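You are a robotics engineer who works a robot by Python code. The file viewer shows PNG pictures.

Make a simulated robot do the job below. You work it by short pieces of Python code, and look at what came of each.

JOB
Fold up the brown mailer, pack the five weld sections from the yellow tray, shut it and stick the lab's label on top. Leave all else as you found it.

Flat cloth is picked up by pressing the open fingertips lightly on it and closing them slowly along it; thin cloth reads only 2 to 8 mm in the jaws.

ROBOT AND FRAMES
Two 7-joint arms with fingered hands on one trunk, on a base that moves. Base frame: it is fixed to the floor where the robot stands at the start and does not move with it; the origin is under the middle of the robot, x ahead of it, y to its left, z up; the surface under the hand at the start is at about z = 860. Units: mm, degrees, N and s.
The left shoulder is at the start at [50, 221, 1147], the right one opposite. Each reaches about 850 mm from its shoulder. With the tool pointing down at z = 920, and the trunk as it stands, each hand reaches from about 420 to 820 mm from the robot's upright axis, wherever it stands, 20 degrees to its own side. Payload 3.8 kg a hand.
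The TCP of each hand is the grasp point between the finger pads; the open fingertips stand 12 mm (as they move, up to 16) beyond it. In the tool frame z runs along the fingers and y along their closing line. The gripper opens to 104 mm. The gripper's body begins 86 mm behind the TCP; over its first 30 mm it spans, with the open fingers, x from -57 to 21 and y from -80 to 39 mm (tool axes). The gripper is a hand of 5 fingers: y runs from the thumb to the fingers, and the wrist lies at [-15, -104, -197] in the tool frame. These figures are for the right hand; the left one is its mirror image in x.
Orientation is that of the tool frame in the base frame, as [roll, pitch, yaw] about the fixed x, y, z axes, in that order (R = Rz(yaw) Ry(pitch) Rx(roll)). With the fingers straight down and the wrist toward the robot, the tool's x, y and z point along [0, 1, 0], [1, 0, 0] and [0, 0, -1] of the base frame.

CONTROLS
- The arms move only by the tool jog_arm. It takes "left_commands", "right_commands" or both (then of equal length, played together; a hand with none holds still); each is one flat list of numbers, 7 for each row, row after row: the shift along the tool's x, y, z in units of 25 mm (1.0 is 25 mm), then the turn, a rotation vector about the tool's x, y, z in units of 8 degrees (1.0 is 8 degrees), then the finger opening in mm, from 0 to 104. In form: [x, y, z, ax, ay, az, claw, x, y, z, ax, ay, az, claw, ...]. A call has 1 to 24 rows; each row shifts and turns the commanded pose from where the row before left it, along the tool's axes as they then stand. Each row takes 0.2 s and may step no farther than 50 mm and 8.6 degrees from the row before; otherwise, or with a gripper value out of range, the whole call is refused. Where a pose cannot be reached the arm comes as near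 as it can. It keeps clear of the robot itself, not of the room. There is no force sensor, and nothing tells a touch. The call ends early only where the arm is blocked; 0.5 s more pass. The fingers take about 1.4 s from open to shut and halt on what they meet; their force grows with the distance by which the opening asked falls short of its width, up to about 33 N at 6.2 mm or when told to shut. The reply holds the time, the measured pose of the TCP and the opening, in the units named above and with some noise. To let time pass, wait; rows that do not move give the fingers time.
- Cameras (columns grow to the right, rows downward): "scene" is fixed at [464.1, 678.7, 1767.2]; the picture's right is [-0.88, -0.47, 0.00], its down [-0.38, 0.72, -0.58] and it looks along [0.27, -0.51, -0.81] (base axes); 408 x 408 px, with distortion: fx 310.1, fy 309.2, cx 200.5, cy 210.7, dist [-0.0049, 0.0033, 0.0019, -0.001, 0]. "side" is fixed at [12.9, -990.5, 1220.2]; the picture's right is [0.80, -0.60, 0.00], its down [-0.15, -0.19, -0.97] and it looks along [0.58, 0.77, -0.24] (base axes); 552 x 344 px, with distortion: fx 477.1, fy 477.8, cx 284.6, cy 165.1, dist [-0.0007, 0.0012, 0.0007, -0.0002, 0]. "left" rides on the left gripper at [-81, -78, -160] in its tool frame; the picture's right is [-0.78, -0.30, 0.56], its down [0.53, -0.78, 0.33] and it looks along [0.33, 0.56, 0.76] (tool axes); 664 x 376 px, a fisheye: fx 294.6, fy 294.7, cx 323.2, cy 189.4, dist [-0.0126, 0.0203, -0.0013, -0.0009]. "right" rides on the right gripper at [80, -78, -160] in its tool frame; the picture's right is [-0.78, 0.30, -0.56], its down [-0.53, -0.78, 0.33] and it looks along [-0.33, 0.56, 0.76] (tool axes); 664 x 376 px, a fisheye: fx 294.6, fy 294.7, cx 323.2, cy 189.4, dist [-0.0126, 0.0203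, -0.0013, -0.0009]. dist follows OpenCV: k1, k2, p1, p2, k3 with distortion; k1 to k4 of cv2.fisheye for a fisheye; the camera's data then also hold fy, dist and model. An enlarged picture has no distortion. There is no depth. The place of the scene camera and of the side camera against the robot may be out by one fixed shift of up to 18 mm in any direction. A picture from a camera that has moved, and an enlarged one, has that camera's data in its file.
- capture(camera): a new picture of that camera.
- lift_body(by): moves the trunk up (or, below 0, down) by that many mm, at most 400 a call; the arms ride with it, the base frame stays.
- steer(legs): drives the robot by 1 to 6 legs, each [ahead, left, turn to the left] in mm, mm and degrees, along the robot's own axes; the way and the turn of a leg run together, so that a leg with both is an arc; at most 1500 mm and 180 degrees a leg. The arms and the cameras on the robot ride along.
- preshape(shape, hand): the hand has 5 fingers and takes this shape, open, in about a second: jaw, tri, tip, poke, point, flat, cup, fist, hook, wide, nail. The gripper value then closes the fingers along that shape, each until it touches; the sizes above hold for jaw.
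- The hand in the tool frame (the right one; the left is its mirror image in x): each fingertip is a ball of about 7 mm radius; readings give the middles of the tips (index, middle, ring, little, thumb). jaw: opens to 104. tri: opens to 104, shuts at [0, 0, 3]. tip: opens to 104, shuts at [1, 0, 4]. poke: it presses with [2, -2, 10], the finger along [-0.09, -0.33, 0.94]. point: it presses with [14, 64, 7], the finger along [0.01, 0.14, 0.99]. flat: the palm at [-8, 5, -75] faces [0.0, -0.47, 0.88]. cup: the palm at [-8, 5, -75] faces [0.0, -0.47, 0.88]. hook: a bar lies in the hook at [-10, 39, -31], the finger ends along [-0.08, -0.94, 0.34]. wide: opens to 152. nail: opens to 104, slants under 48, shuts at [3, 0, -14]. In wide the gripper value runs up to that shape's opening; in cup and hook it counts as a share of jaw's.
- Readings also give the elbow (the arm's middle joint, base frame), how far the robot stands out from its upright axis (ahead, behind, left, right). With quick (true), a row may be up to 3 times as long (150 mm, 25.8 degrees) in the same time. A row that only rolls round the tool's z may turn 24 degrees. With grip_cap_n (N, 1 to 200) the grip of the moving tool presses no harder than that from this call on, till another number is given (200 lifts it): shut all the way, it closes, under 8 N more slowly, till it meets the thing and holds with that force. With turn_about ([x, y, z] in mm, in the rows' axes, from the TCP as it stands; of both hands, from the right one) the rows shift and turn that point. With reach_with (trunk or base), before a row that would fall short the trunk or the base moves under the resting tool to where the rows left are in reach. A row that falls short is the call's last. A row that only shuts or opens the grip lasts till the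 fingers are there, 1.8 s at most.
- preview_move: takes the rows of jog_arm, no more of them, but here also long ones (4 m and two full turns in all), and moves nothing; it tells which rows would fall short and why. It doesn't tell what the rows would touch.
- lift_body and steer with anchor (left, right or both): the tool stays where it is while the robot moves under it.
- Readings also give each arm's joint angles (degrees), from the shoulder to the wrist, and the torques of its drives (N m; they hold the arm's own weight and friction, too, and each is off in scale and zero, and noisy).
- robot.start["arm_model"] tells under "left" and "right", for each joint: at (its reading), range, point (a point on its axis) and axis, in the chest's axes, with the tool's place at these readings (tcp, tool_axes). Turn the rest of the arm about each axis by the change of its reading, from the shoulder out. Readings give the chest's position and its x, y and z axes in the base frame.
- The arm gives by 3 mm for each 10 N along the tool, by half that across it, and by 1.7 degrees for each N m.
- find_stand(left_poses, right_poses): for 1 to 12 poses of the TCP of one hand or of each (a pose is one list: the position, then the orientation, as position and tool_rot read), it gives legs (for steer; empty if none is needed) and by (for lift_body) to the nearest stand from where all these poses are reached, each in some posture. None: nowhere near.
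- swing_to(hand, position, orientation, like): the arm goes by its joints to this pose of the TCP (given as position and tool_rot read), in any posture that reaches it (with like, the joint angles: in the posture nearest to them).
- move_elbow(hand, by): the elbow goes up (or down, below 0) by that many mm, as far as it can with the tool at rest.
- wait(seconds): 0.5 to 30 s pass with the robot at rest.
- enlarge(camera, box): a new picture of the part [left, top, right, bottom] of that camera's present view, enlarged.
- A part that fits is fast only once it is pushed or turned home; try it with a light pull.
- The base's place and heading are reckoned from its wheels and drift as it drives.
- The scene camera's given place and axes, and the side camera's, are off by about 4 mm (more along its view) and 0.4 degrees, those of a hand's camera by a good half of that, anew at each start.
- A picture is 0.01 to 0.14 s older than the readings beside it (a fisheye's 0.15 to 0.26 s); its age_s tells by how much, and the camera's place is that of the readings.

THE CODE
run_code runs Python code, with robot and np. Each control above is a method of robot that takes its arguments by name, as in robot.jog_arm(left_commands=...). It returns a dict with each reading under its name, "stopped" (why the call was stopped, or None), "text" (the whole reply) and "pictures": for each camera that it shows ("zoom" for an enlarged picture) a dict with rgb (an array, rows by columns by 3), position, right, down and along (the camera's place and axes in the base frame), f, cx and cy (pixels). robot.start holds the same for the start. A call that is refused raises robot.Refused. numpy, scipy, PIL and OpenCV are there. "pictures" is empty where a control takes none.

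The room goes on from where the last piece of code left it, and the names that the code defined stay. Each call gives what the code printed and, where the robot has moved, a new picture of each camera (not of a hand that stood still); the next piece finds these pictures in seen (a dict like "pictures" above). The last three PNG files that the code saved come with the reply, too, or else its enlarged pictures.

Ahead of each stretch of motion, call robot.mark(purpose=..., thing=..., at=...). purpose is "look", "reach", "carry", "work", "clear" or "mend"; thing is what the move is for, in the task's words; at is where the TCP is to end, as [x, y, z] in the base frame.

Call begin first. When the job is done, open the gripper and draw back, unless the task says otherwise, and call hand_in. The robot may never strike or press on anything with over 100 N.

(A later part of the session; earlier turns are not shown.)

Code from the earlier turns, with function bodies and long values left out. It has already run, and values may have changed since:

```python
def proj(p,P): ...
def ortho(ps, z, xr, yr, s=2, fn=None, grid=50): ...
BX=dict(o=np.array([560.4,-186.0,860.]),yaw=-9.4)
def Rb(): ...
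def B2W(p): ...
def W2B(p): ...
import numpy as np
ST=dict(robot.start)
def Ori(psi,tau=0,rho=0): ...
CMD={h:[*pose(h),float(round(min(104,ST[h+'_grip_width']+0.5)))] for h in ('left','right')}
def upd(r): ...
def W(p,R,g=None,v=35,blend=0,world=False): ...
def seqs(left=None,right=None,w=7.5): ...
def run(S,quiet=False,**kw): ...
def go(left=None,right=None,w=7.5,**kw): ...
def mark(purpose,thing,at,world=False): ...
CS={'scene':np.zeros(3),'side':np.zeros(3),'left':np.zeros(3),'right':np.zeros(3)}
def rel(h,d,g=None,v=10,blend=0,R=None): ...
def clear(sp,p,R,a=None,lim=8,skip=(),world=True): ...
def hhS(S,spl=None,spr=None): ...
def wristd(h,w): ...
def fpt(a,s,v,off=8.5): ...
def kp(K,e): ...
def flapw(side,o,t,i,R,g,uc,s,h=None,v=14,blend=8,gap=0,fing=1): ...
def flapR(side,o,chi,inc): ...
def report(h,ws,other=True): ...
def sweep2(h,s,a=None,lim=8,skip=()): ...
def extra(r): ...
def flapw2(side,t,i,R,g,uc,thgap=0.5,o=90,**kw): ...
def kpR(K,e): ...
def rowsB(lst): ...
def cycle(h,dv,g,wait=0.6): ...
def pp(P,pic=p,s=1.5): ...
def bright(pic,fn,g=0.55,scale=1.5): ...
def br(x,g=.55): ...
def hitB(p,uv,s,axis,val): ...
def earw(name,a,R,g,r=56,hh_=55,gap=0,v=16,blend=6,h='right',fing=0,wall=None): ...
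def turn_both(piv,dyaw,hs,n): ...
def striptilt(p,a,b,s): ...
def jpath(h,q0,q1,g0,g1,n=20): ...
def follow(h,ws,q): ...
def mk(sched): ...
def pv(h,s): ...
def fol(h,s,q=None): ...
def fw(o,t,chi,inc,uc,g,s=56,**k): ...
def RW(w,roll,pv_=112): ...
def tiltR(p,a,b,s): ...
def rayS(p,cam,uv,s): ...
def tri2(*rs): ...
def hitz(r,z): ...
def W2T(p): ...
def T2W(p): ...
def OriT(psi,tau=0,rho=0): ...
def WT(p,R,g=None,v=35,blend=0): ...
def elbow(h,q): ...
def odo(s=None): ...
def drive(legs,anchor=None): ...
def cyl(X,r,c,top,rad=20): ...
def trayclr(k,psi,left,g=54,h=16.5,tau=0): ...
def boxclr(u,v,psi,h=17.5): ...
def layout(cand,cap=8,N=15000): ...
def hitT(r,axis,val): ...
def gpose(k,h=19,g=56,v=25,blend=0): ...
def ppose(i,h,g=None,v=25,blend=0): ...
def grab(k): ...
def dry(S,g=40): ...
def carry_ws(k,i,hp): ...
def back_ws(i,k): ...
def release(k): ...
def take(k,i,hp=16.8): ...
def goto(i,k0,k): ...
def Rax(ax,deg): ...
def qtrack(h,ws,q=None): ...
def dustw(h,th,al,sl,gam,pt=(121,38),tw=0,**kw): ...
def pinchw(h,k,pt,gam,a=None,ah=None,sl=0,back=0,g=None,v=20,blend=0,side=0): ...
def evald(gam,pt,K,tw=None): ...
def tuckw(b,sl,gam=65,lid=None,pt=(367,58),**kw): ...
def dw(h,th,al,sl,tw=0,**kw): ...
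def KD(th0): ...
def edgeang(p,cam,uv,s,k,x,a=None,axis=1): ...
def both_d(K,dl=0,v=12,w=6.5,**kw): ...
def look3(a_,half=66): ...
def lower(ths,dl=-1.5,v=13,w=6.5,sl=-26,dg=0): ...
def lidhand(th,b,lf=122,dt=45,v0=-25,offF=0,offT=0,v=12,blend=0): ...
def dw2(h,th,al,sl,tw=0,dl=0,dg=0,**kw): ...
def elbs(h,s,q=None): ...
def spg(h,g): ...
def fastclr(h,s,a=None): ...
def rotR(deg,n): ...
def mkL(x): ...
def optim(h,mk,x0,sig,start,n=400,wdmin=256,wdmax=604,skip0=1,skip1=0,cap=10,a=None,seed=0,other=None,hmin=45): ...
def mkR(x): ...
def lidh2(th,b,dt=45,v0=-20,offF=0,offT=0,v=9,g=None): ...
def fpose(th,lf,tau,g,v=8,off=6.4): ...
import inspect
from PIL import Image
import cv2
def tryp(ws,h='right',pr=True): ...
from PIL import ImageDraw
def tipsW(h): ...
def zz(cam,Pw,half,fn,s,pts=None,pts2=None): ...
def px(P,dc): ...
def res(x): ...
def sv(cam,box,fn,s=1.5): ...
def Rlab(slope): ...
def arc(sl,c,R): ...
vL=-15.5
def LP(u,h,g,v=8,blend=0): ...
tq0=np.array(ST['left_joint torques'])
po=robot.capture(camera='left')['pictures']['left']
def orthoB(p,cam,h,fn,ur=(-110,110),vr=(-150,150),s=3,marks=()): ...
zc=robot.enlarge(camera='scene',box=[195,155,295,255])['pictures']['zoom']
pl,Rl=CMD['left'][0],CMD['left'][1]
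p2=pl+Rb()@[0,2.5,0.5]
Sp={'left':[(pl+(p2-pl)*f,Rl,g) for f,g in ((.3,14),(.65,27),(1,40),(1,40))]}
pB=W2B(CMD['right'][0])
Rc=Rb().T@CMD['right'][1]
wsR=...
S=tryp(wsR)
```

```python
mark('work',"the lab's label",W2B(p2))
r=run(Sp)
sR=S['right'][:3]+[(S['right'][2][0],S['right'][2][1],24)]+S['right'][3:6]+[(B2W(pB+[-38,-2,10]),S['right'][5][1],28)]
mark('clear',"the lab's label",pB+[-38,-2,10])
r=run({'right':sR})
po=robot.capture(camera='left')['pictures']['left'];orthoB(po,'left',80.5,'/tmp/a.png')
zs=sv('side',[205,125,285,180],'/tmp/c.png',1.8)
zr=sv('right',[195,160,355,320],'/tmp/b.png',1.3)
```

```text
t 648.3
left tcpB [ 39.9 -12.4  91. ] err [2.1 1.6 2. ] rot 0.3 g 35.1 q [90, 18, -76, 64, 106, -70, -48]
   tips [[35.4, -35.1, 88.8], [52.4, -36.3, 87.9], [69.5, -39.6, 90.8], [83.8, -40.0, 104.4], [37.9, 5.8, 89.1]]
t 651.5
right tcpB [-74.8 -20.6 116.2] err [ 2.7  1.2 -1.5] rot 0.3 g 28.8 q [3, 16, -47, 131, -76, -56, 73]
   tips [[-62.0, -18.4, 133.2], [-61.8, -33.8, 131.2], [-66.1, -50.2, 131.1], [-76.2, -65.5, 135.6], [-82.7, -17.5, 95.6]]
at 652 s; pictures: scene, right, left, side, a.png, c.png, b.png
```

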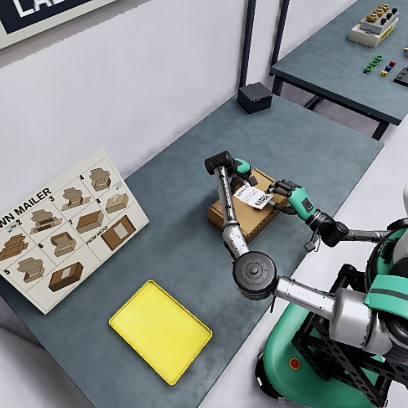

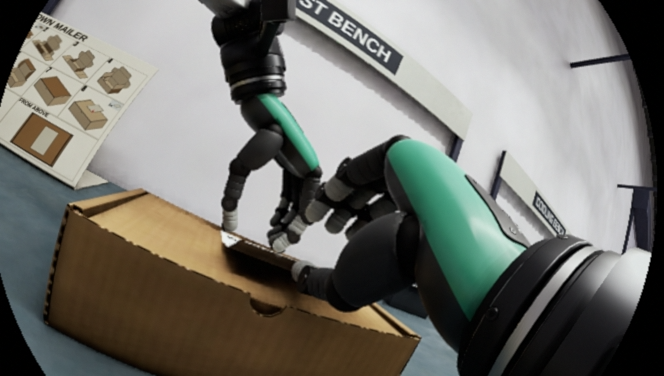

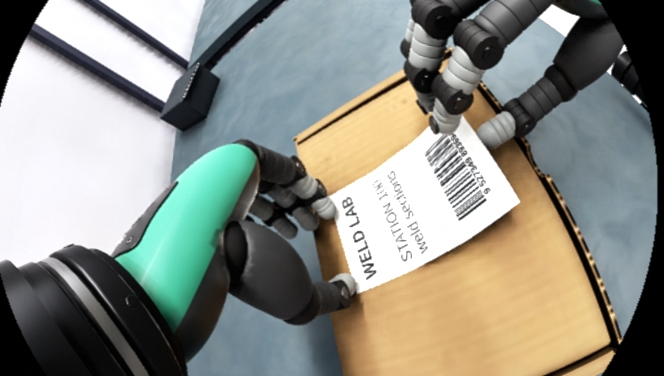

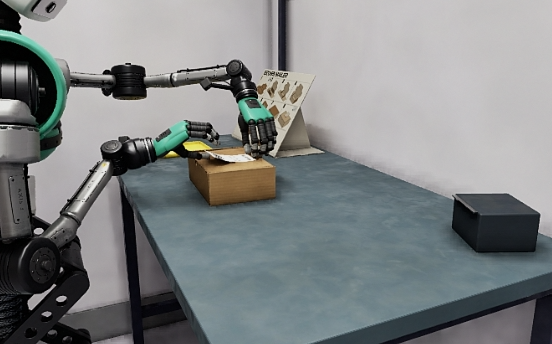

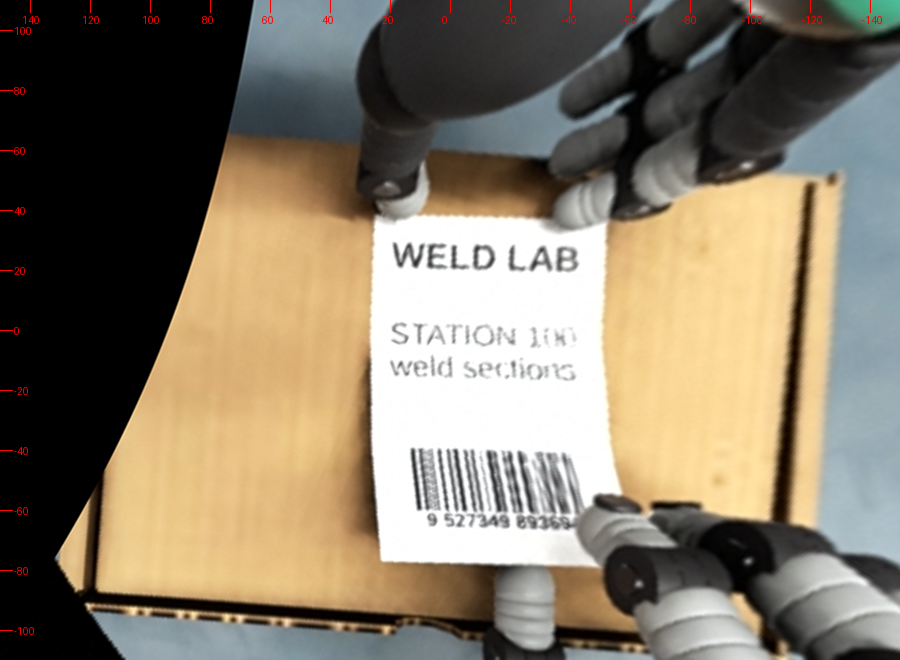

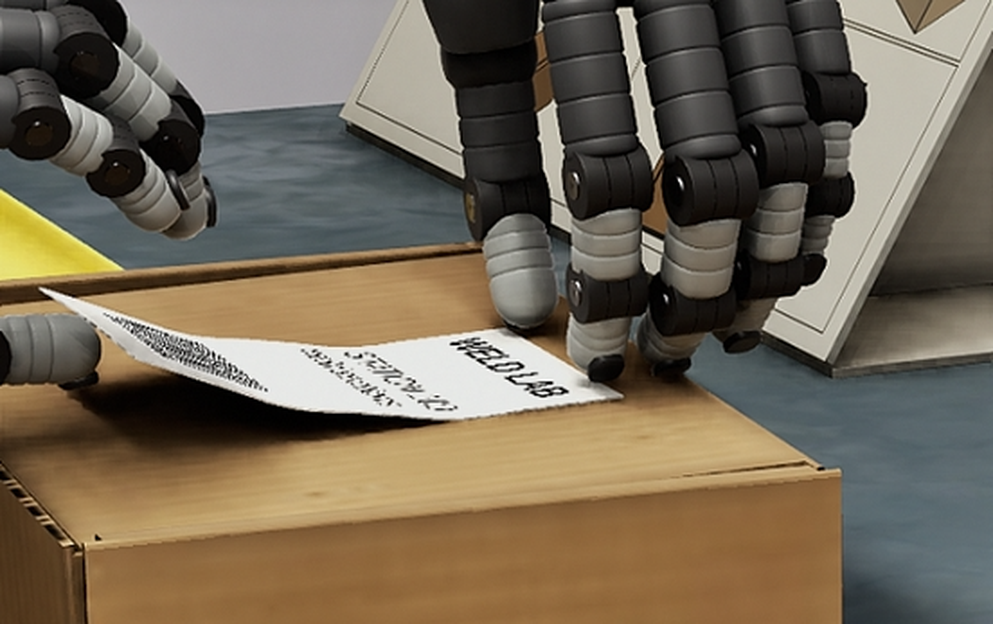

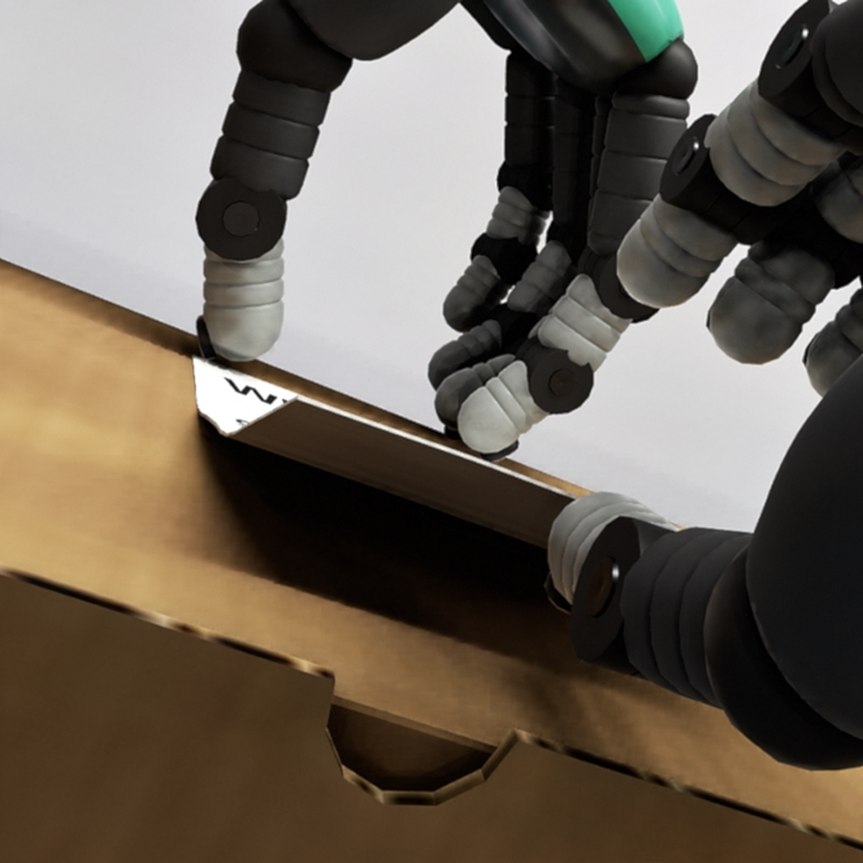

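```python
zl=sv('left',[440,95,550,205],'/tmp/b.png',1.3)
zs=sv('side',[192,140,236,170],'/tmp/c.png',1.8)
zc=sv('scene',[245,175,305,235],'/tmp/a.png',2)
print(ST['right_joint torques'])
```

```text
[5.24, -1.76, 0.94, 7.32, -0.96, 0.61, -0.04]
at 652 s; pictures: b.png, c.png, a.png
```

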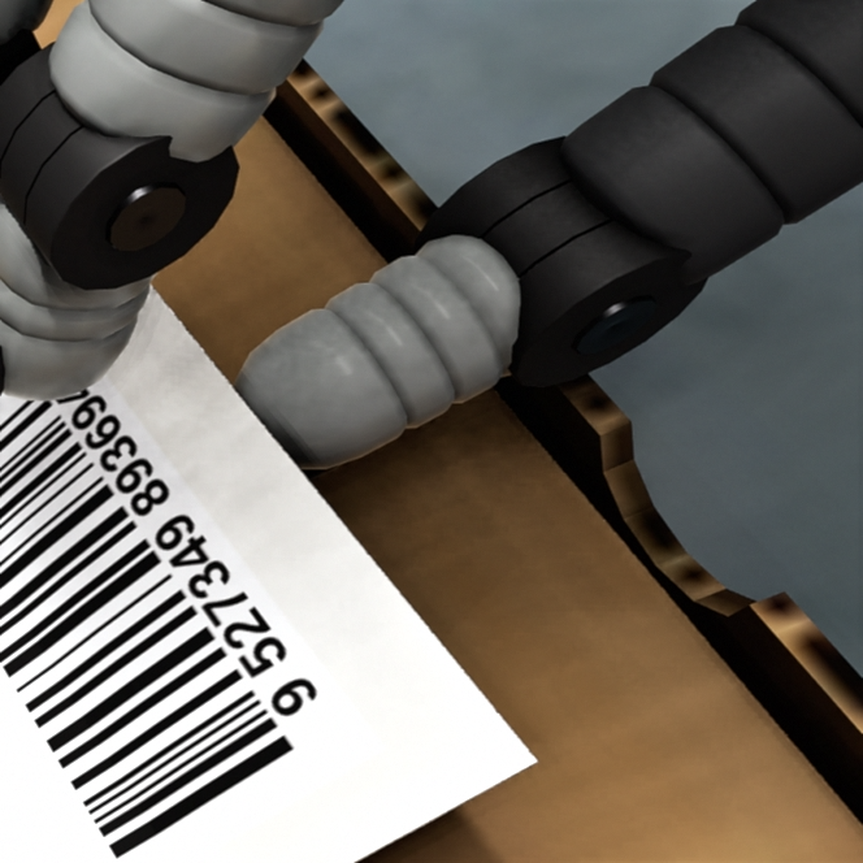

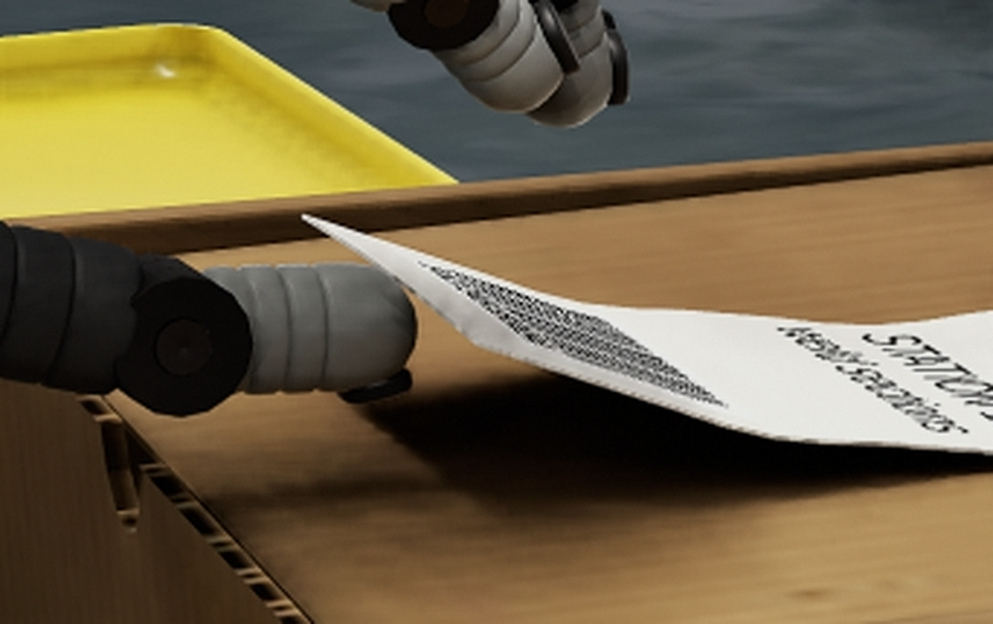

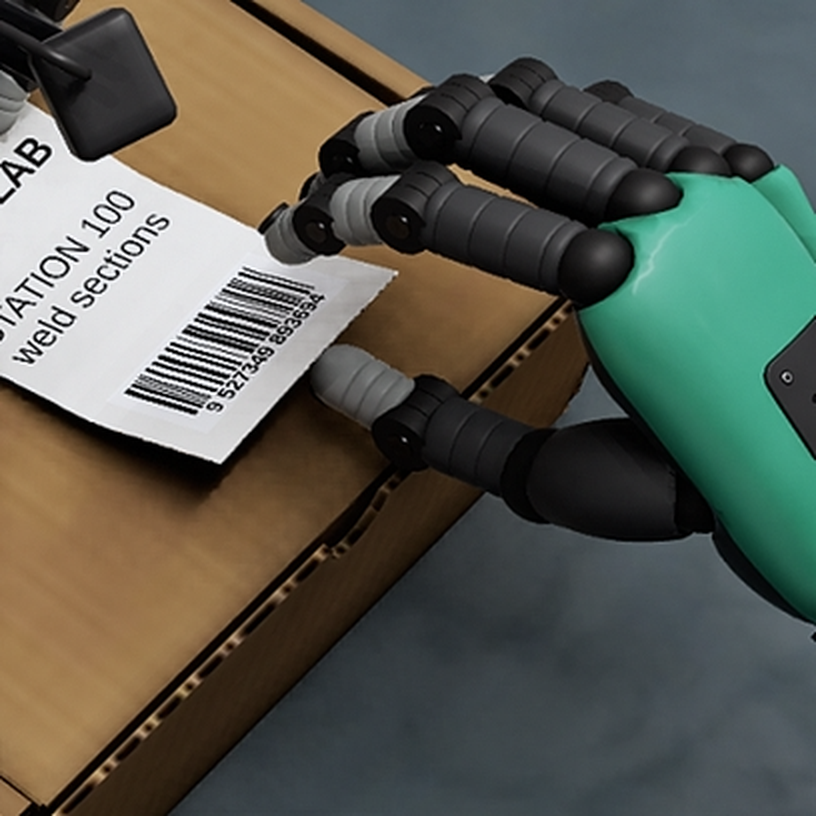

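```python
w=rel('right',[-16,-4,2],28,v=6)
mark('clear',"the lab's label",W2B(w['p']))
r=go(right=[w])
po=robot.capture(camera='left')['pictures']['left'];orthoB(po,'left',80.5,'/tmp/a.png',ur=(-130,90))
zs=sv('side',[185,125,285,190],'/tmp/c.png',1.8)
```

```text
t 652.8
right tcpB [-90.2 -23.6 119.3] err [ 3.3  2.2 -0.4] rot 0.3 g 28.8 q [0, 17, -48, 133, -78, -57, 73]
   tips [[-77.4, -21.4, 136.3], [-77.2, -36.8, 134.3], [-81.6, -53.1, 134.2], [-91.6, -68.4, 138.7], [-98.1, -20.4, 98.7]]
at 653 s; pictures: scene, right, side, a.png, c.png
```

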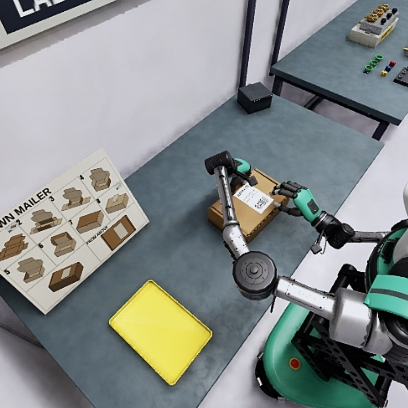

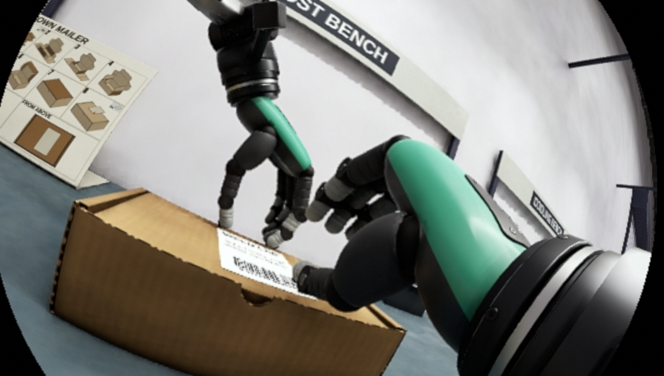

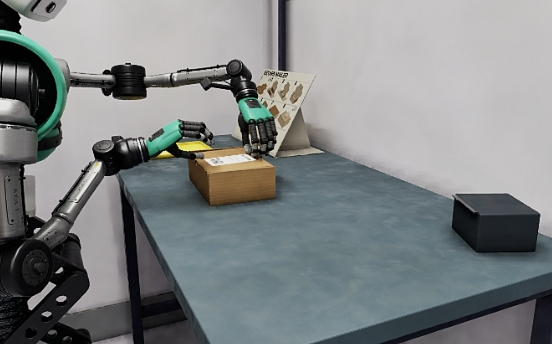

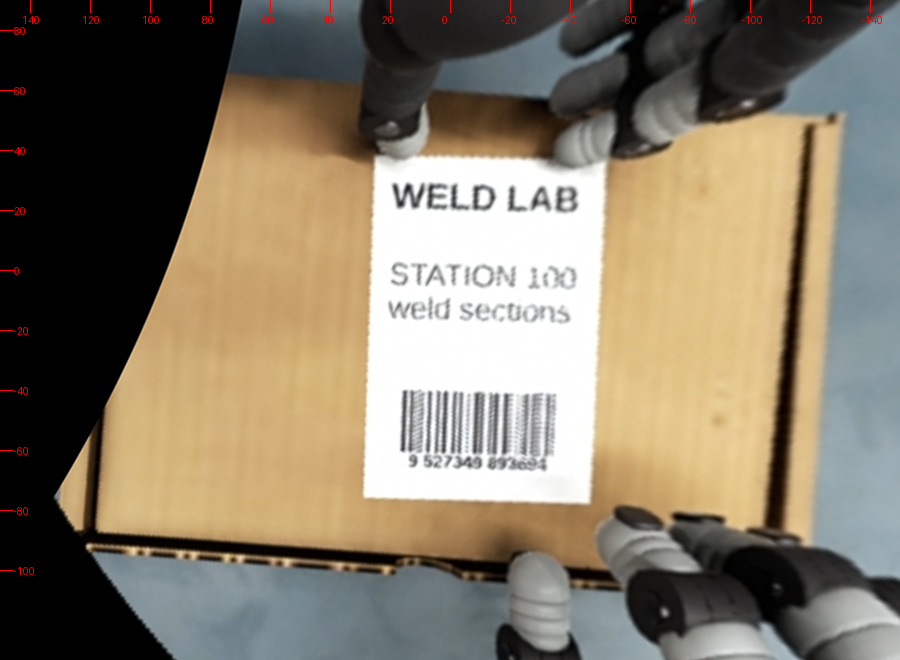

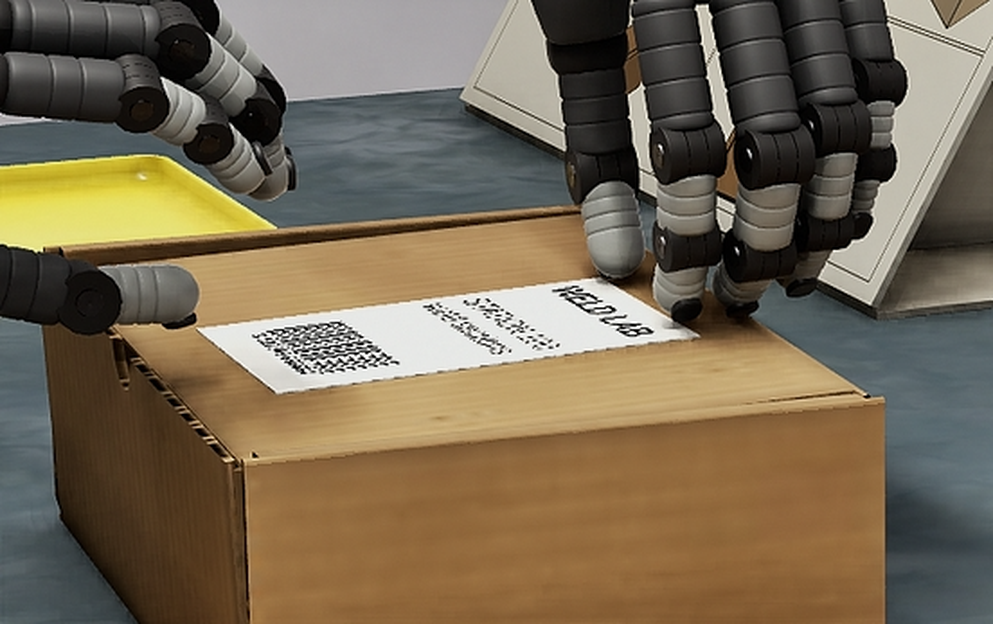

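```python
errL=np.array([1.8,2.3,0.3]);RLf=Ori(-90,1.5,0)
def LQ(u,v,h,g): return (B2W(np.array([u,v,h])-errL),Rb()@RLf,g)
pl=W2B(CMD['left'][0])+errL;print(pl)
Rl0=CMD['left'][1]
Lrows=[(CMD['left'][0]+[0,0,4],Rl0,40),(B2W(pl-errL+[-4,0,10]),Rl0,32),LQ(24,-12,101,20),LQ(8,-12,101,10),LQ(-8,-12,100,3),LQ(-18,-11.5,97,3),LQ(-21,-11.5,92,3),LQ(-21,-11.5,88.3,3),LQ(-21,-11.5,88.3,3)]
wsR=[W([-86,-80,132],Ori(-10,58,0),36,v=30,blend=1),W([-55,-165,150],Ori(-14,50,0),52,v=42,blend=1),W([-5,-240,172],Ori(-8,45,0),64,v=42,blend=1),W([40,-300,190],Ori(0,42,0),70,v=42)]
S=tryp(wsR);sR=S['right'];print(pv('right',sR))
n=max(len(sR),len(Lrows));pad=lambda s,n:s+[s[-1]]*(n-len(s))
S={'left':pad(Lrows,n),'right':pad(sR,n)};print(n,hhS(S),pv('left',S['left']))
BX0=dict(BX)
```

```text
[ 39.6 -11.7  89.3]
[-92. -40. 123.] 30 [0, 18, -47, 136, -76, -58, 69, 0] [-233, -42, 5] 291
[-88. -66. 129.] 34 [-1, 18, -44, 138, -72, -60, 61, 0] [-237, -43, 5] 278
[-80. -96. 135.] 39 [0, 18, -39, 141, -65, -62, 55, 0] [-230, -45, 5] 265
[ -68. -130.  143.] 45 [1, 19, -32, 144, -54, -64, 49, 0] [-223, -53, 7] 253
[ -55. -165.  150.] 52 [3, 19, -25, 144, -44, -66, 44, 3] [-211, -55, 8] 247
[ -35. -195.  159.] 57 [5, 23, -15, 144, -28, -65, 39, 1] [-199, -79, 16] 250
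[ -15. -225.  168.] 62 [8, 28, -6, 142, -13, -63, 36, 0] [-183, -106, 30] 262
[   6. -255.  176.] 65 [11, 33, 1, 137, 2, -61, 32, 0] [-169, -131, 46] 283
[  28. -284.  185.] 68 [13, 39, 6, 131, 16, -56, 28, 0] [-162, -157, 67] 313
[  40. -300.  190.] 70 [15, 43, 8, 127, 23, -54, 25, 0] [-156, -173, 83] 332
every row is in reach
10 (73.9, 'idx1', 'idx3', 2) every row is in reach
at 653 s; pictures: scene, side
```

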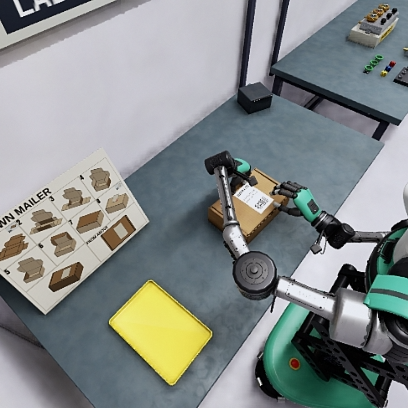

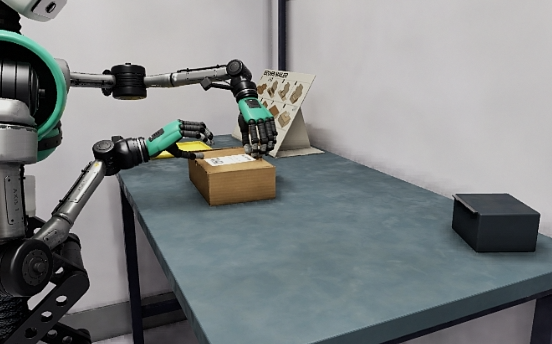

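```python
wsR=[W([-76,-82,133],Ori(-9,58,0),36,v=30,blend=1),W([-34,-162,150],Ori(-11,50,0),52,v=42,blend=1),W([6,-238,172],Ori(-6,45,0),64,v=42,blend=1),W([40,-300,190],Ori(0,42,0),70,v=42)]
sR=seqs(right=wsR)['right'];print([wristd('right',{'p':a[0],'R':a[1]}) for a in sR],pv('right',sR))
n=max(len(sR),len(Lrows));S={'left':pad(Lrows,n),'right':pad(sR,n)};print(n,hhS(S))
assert hhS(S)[0]>40
mark('work',"the lab's label",[-21,-11.5,89])
r=run(S)
print(ST['left_joint torques'])
zs=sv('side',[185,125,285,190],'/tmp/c.png',1.8)
```

```text
[292, 281, 272, 263, 261, 263, 272, 290, 316, 332] every row is in reach
10 (62.9, 'idx1', 'idx3', 3)
t 655.5
left tcpB [-21.1  -9.9  89.6] err [1.7 3.9 1.6] rot 0.1 g 2.1 q [88, 27, -78, 84, 104, -66, -40]
   tips [[-26.5, -17.1, 86.6], [-10.0, -16.1, 86.6], [7.0, -18.8, 89.0], [22.2, -20.5, 101.8], [-21.2, -7.1, 88.4]]
right tcpB [  43.7 -298.3  189.7] err [ 3.7  1.7 -0.3] rot 0.4 g 68.7 q [16, 45, 6, 126, 23, -53, 27]
   tips [[78.3, -291.9, 214.0], [77.9, -309.6, 215.1], [75.7, -326.7, 218.4], [67.2, -341.3, 229.4], [13.7, -298.2, 158.5]]
[15.6, -1.55, 5.04, 0.54, -0.03, 0.41, 0.01]
at 656 s; pictures: scene, right, left, side, c.png
```

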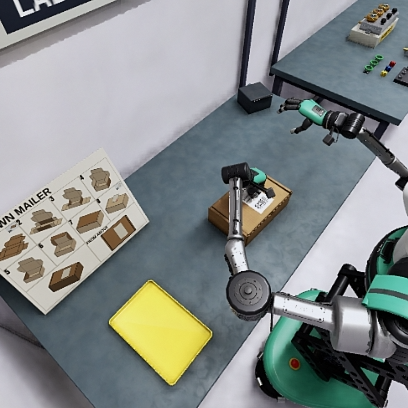

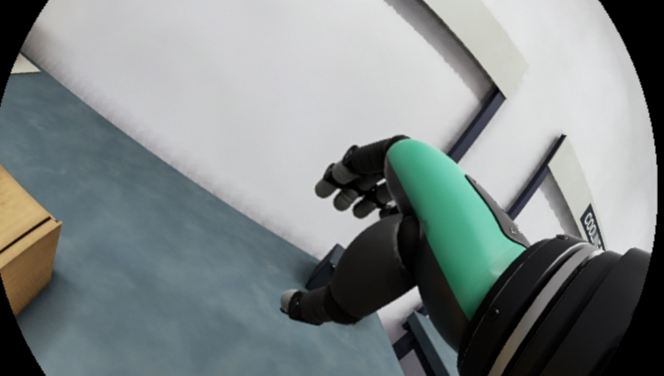

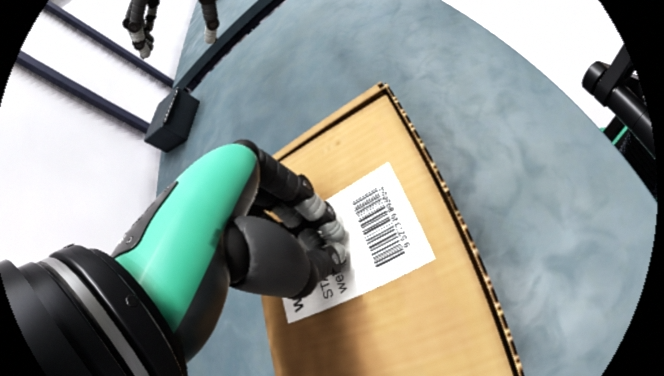

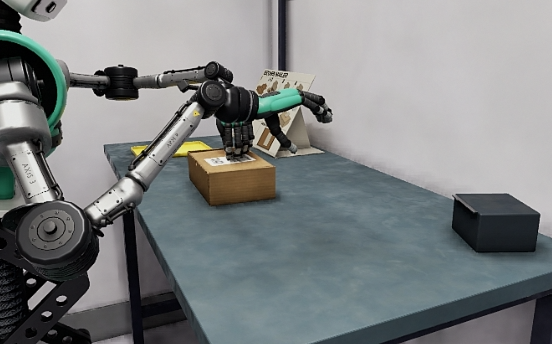

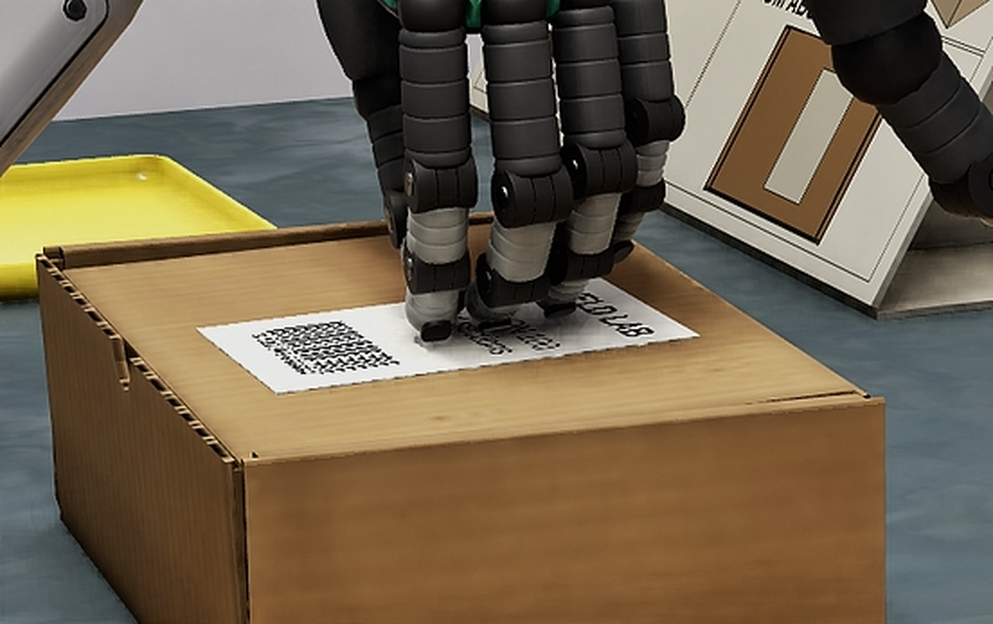

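```python
L=[LQ(-21,-12,86.3,3),LQ(-21,-12.3,86.3,15),LQ(-21,-12.6,86.3,28),LQ(-21,-12.8,86.3,42),LQ(-21,-12.8,86.3,42),
   LQ(-21,-12.8,92,42),LQ(-26,-12.5,98,34),LQ(-38,-12,99,20),LQ(-50,-11.8,98,8),LQ(-57,-11.6,95,3),LQ(-59,-11.5,90,3),LQ(-59,-11.5,85.3,3),LQ(-59,-11.5,85.3,3),
   LQ(-59,-11.5,85.3,15),LQ(-59,-11.5,85.3,28),LQ(-59,-11.5,85.3,42),LQ(-59,-11.5,85.3,42)]
print(pv('left',L))
mark('work',"the lab's label",[-59,-11.5,87])
r=run({'left':L})
print(ST['left_joint torques'])
po=robot.capture(camera='left')['pictures']['left'];orthoB(po,'left',78.5,'/tmp/a.png',ur=(-130,90))
zs=sv('side',[185,125,285,190],'/tmp/c.png',1.8)
```

```text
every row is in reach
t 661.2
left tcpB [-59.6 -10.1  89.9] err [1.2 3.7 4.9] rot 0.1 g 47.8 q [88, 32, -78, 94, 102, -64, -33]
   tips [[-65.2, -37.9, 86.8], [-49.5, -39.3, 86.3], [-32.0, -37.4, 90.5], [-17.6, -39.4, 103.1], [-59.8, 26.0, 86.0]]
[13.21, -1.7, 4.36, 0.82, -0.22, 0.27, 0.1]
at 661 s; pictures: scene, left, side, a.png, c.png
```

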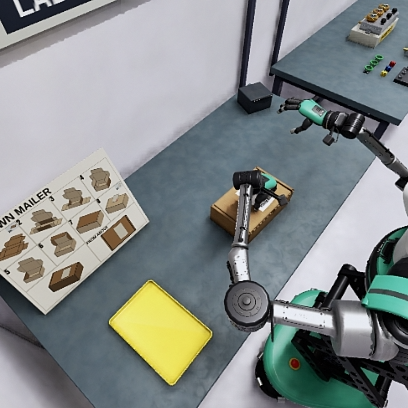

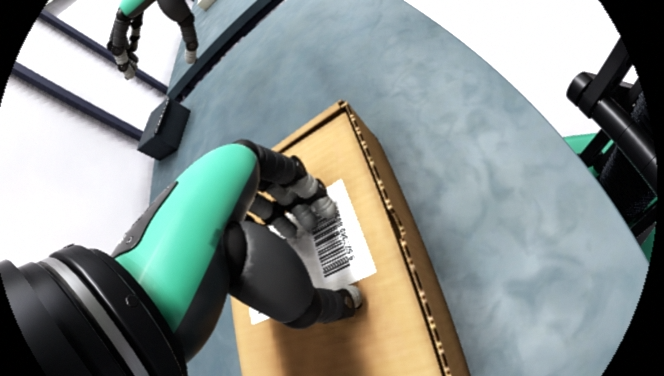

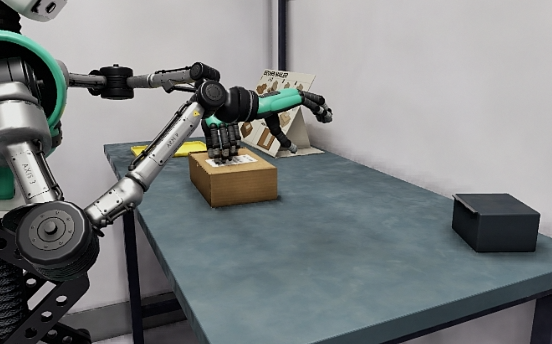

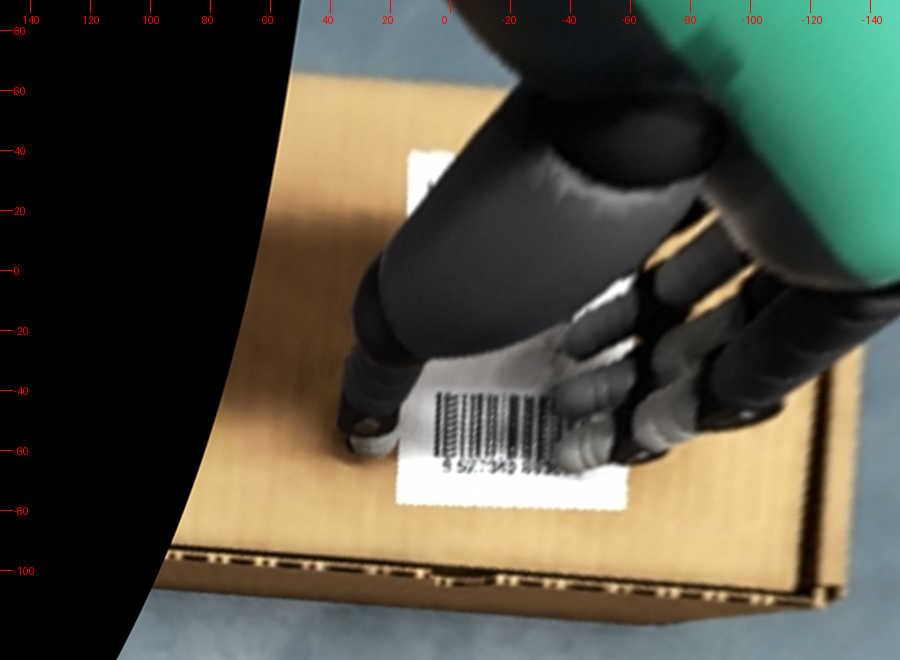

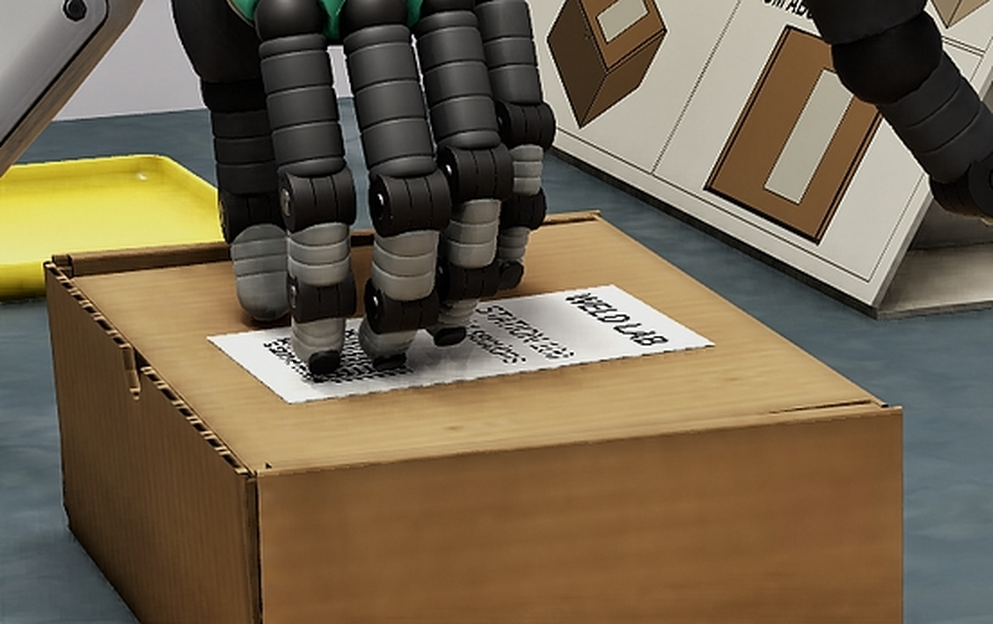

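```python
wsL=[rel('left',[0,0,22],44,v=9,blend=1),W([-55,50,160],Ori(-80,8,0),58,v=35,blend=1),W([-30,190,235],Ori(-62,18,0),70,v=40)]
S=tryp(wsL,'left');print(pv('left',S['left']))
mark('clear',"the brown mailer",[-30,190,235])
r=run(S)
po=robot.capture(camera='left')['pictures']['left']
zc=sv('scene',[195,155,305,265],'/tmp/a.png',2)
zs=sv('side',[175,135,295,215],'/tmp/c.png',1.8)
```

```text
[-61. -14.  90.] 42 [88, 32, -79, 95, 102, -63, -33, 0] [31, 606, 249] 465
[-61. -14.  98.] 43 [89, 32, -78, 95, 103, -64, -32, 0] [32, 607, 254] 465
[-61. -12. 108.] 44 [90, 32, -78, 95, 103, -65, -32, 0] [33, 607, 258] 464
[-58.  14. 130.] 50 [90, 38, -75, 99, 104, -64, -30, 0] [17, 633, 262] 449
[-56.  40. 152.] 56 [90, 44, -73, 102, 106, -63, -28, 0] [-1, 658, 265] 437
[-51.  71. 171.] 60 [90, 50, -70, 104, 108, -62, -27, 0] [-22, 681, 270] 428
[-45. 104. 189.] 63 [90, 55, -68, 106, 110, -61, -27, 0] [-41, 698, 273] 423
[-39. 138. 207.] 66 [89, 61, -66, 106, 113, -60, -28, 0] [-66, 716, 275] 421
[-33. 171. 225.] 68 [89, 66, -64, 106, 115, -60, -28, 0] [-88, 730, 279] 422
[-30. 190. 235.] 70 [89, 68, -63, 105, 116, -60, -29, 0] [-97, 734, 281] 424
every row is in reach
t 663.9
left tcpB [-27.7 192.  237.5] err [2.3 2.  2.5] rot 0.5 g 71.0 q [91, 68, -64, 104, 117, -60, -29]
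   tips [[-14.5, 153.2, 245.7], [1.7, 161.3, 246.0], [16.6, 170.2, 250.0], [26.4, 179.4, 260.3], [-46.3, 226.6, 221.2]]
at 664 s; pictures: scene, left, side, a.png, c.png
```

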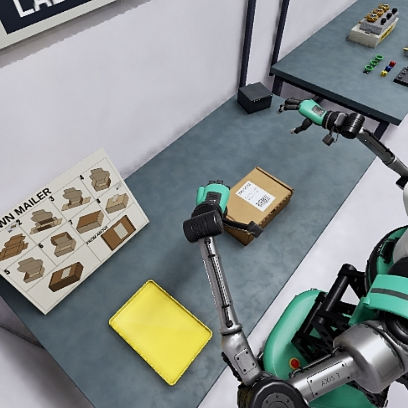

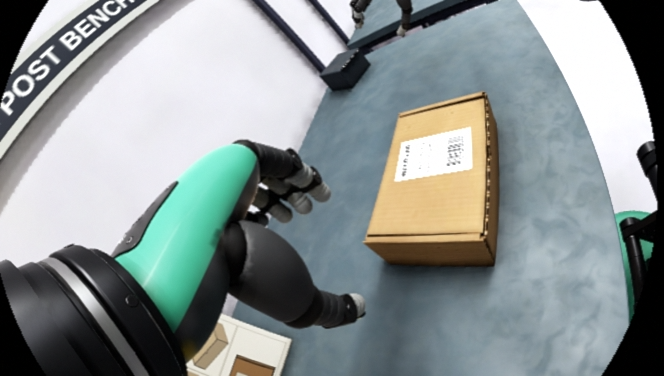

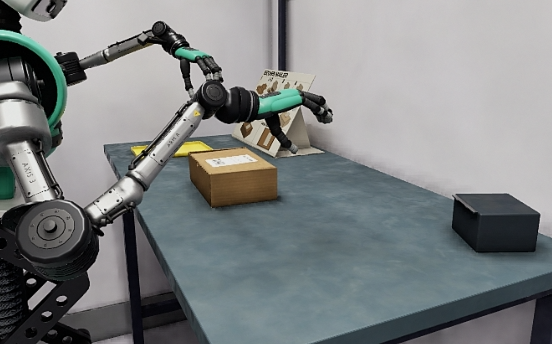

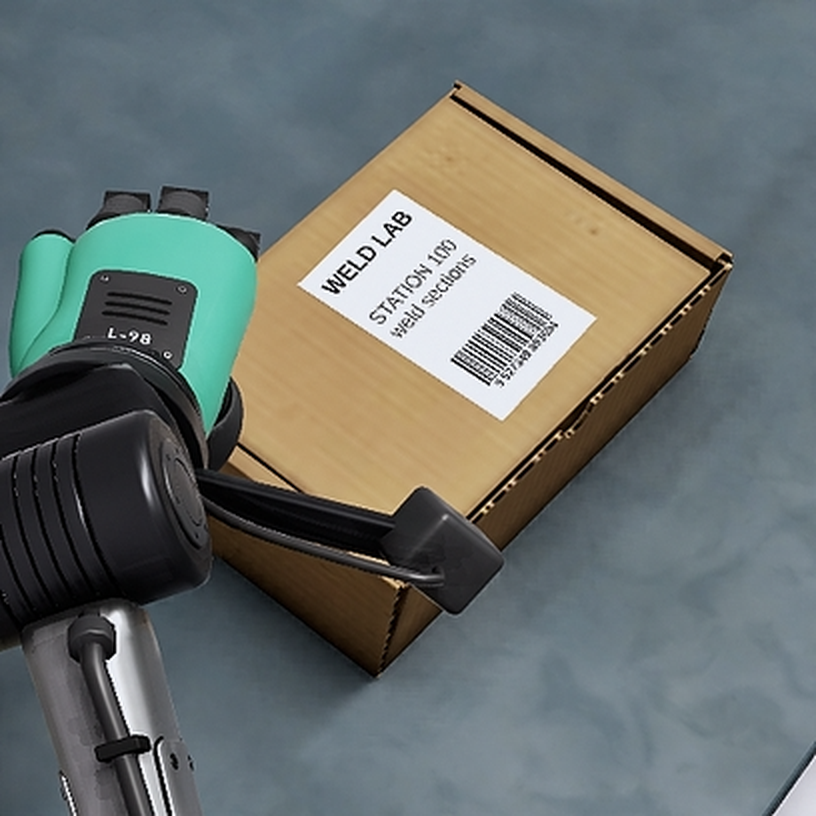

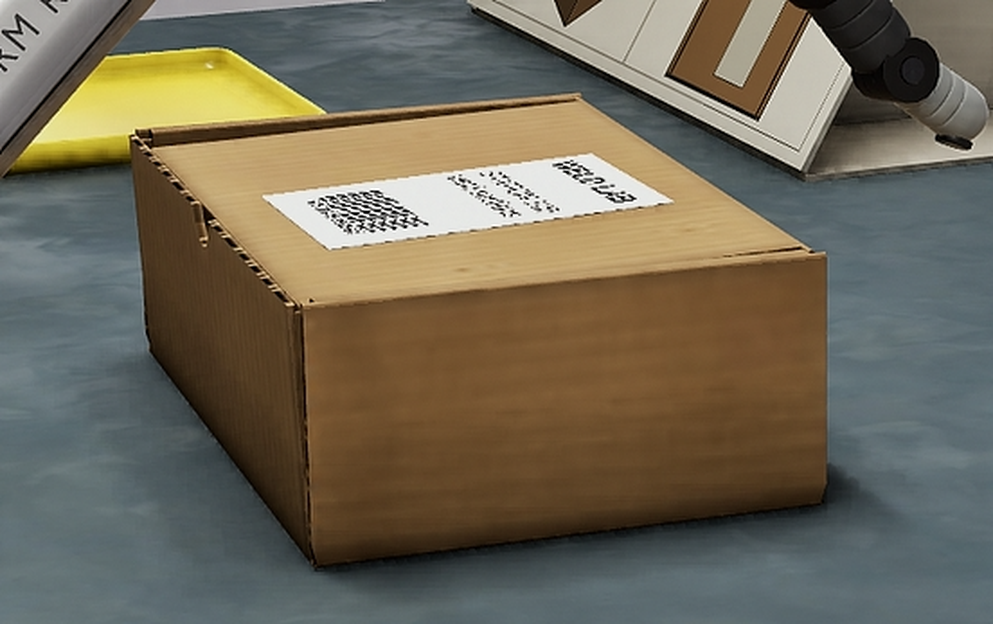

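```python
r=robot.wait(seconds=3);upd(r)
a=robot.start['pictures']['scene']['rgb'];b=robot.capture(camera='scene')['pictures']['scene']['rgb']
Image.fromarray(np.hstack([a,b])).resize((1428,714),Image.LANCZOS).save('/tmp/a.png')
zl=sv('left',[345,80,515,280],'/tmp/b.png',1.4)
zs=sv('side',[175,135,295,215],'/tmp/c.png',1.8)
print(ST['left_grip_width'],ST['right_grip_width'])
```

```text
71.0 68.8
at 667 s; pictures: scene, side, a.png, b.png, c.png
```

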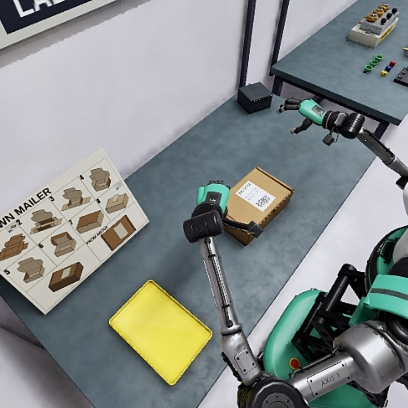

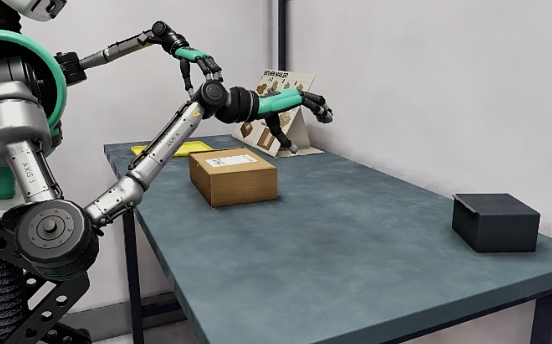

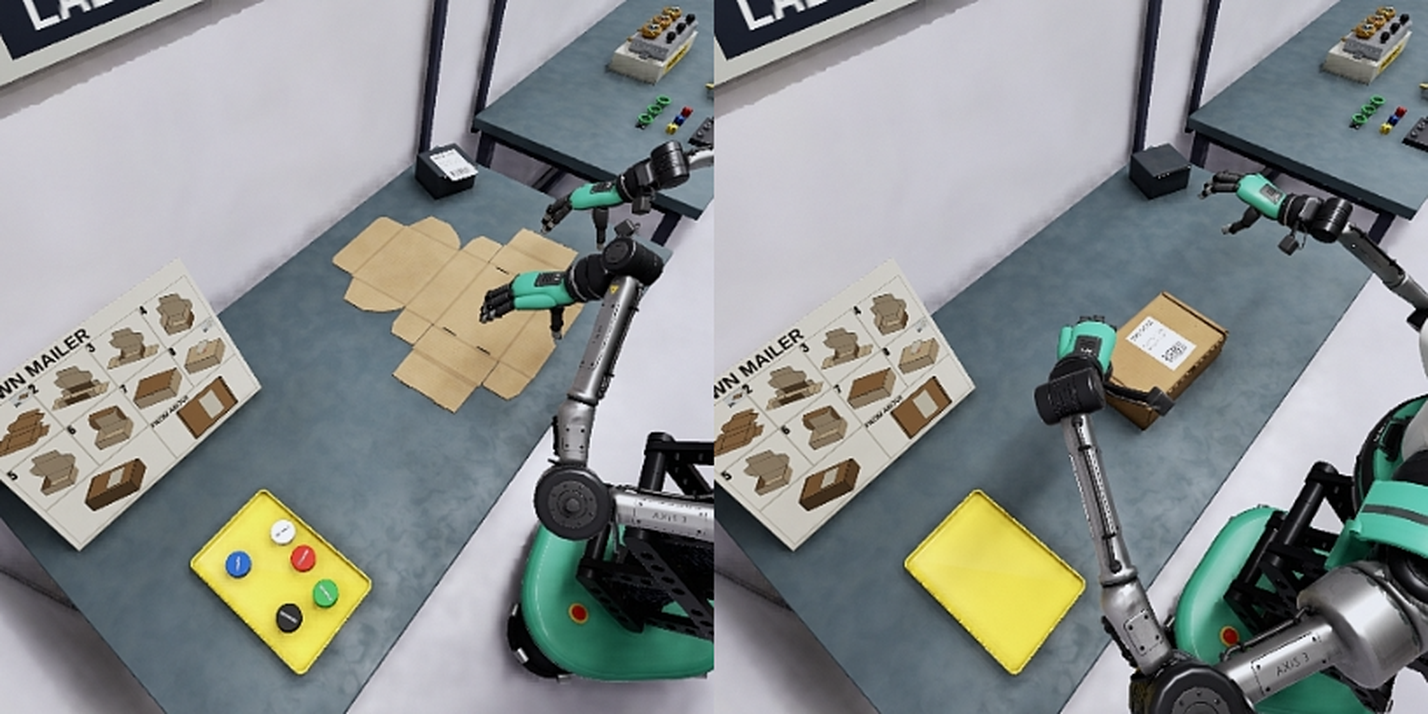

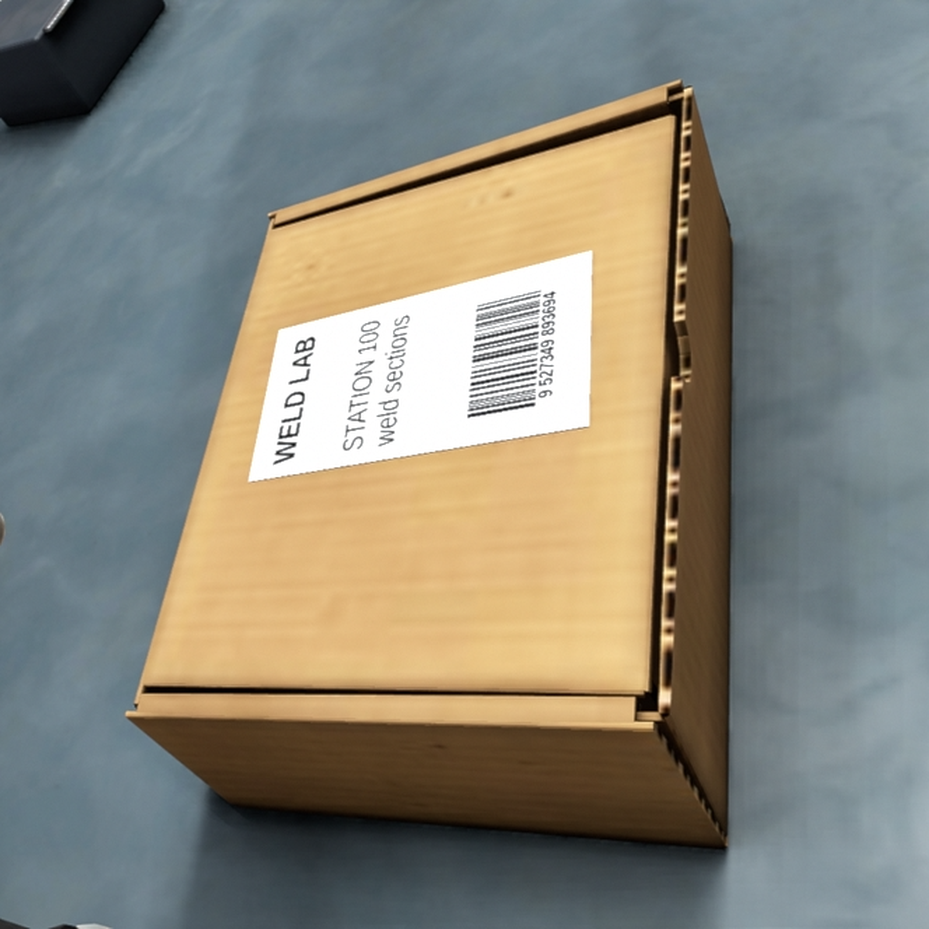

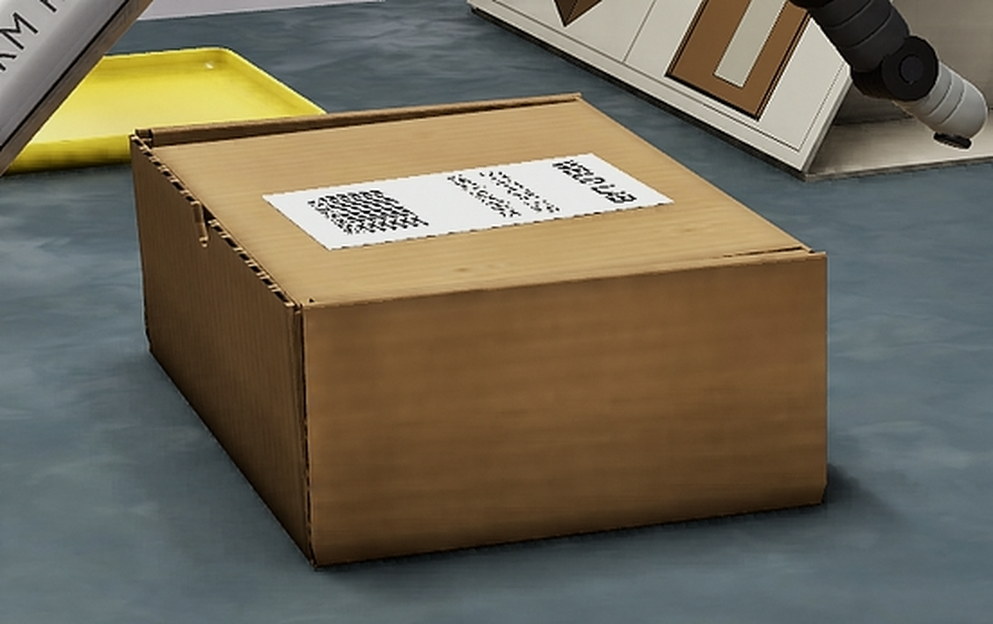

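Request:
hand_in()

```text
Handed in.
```

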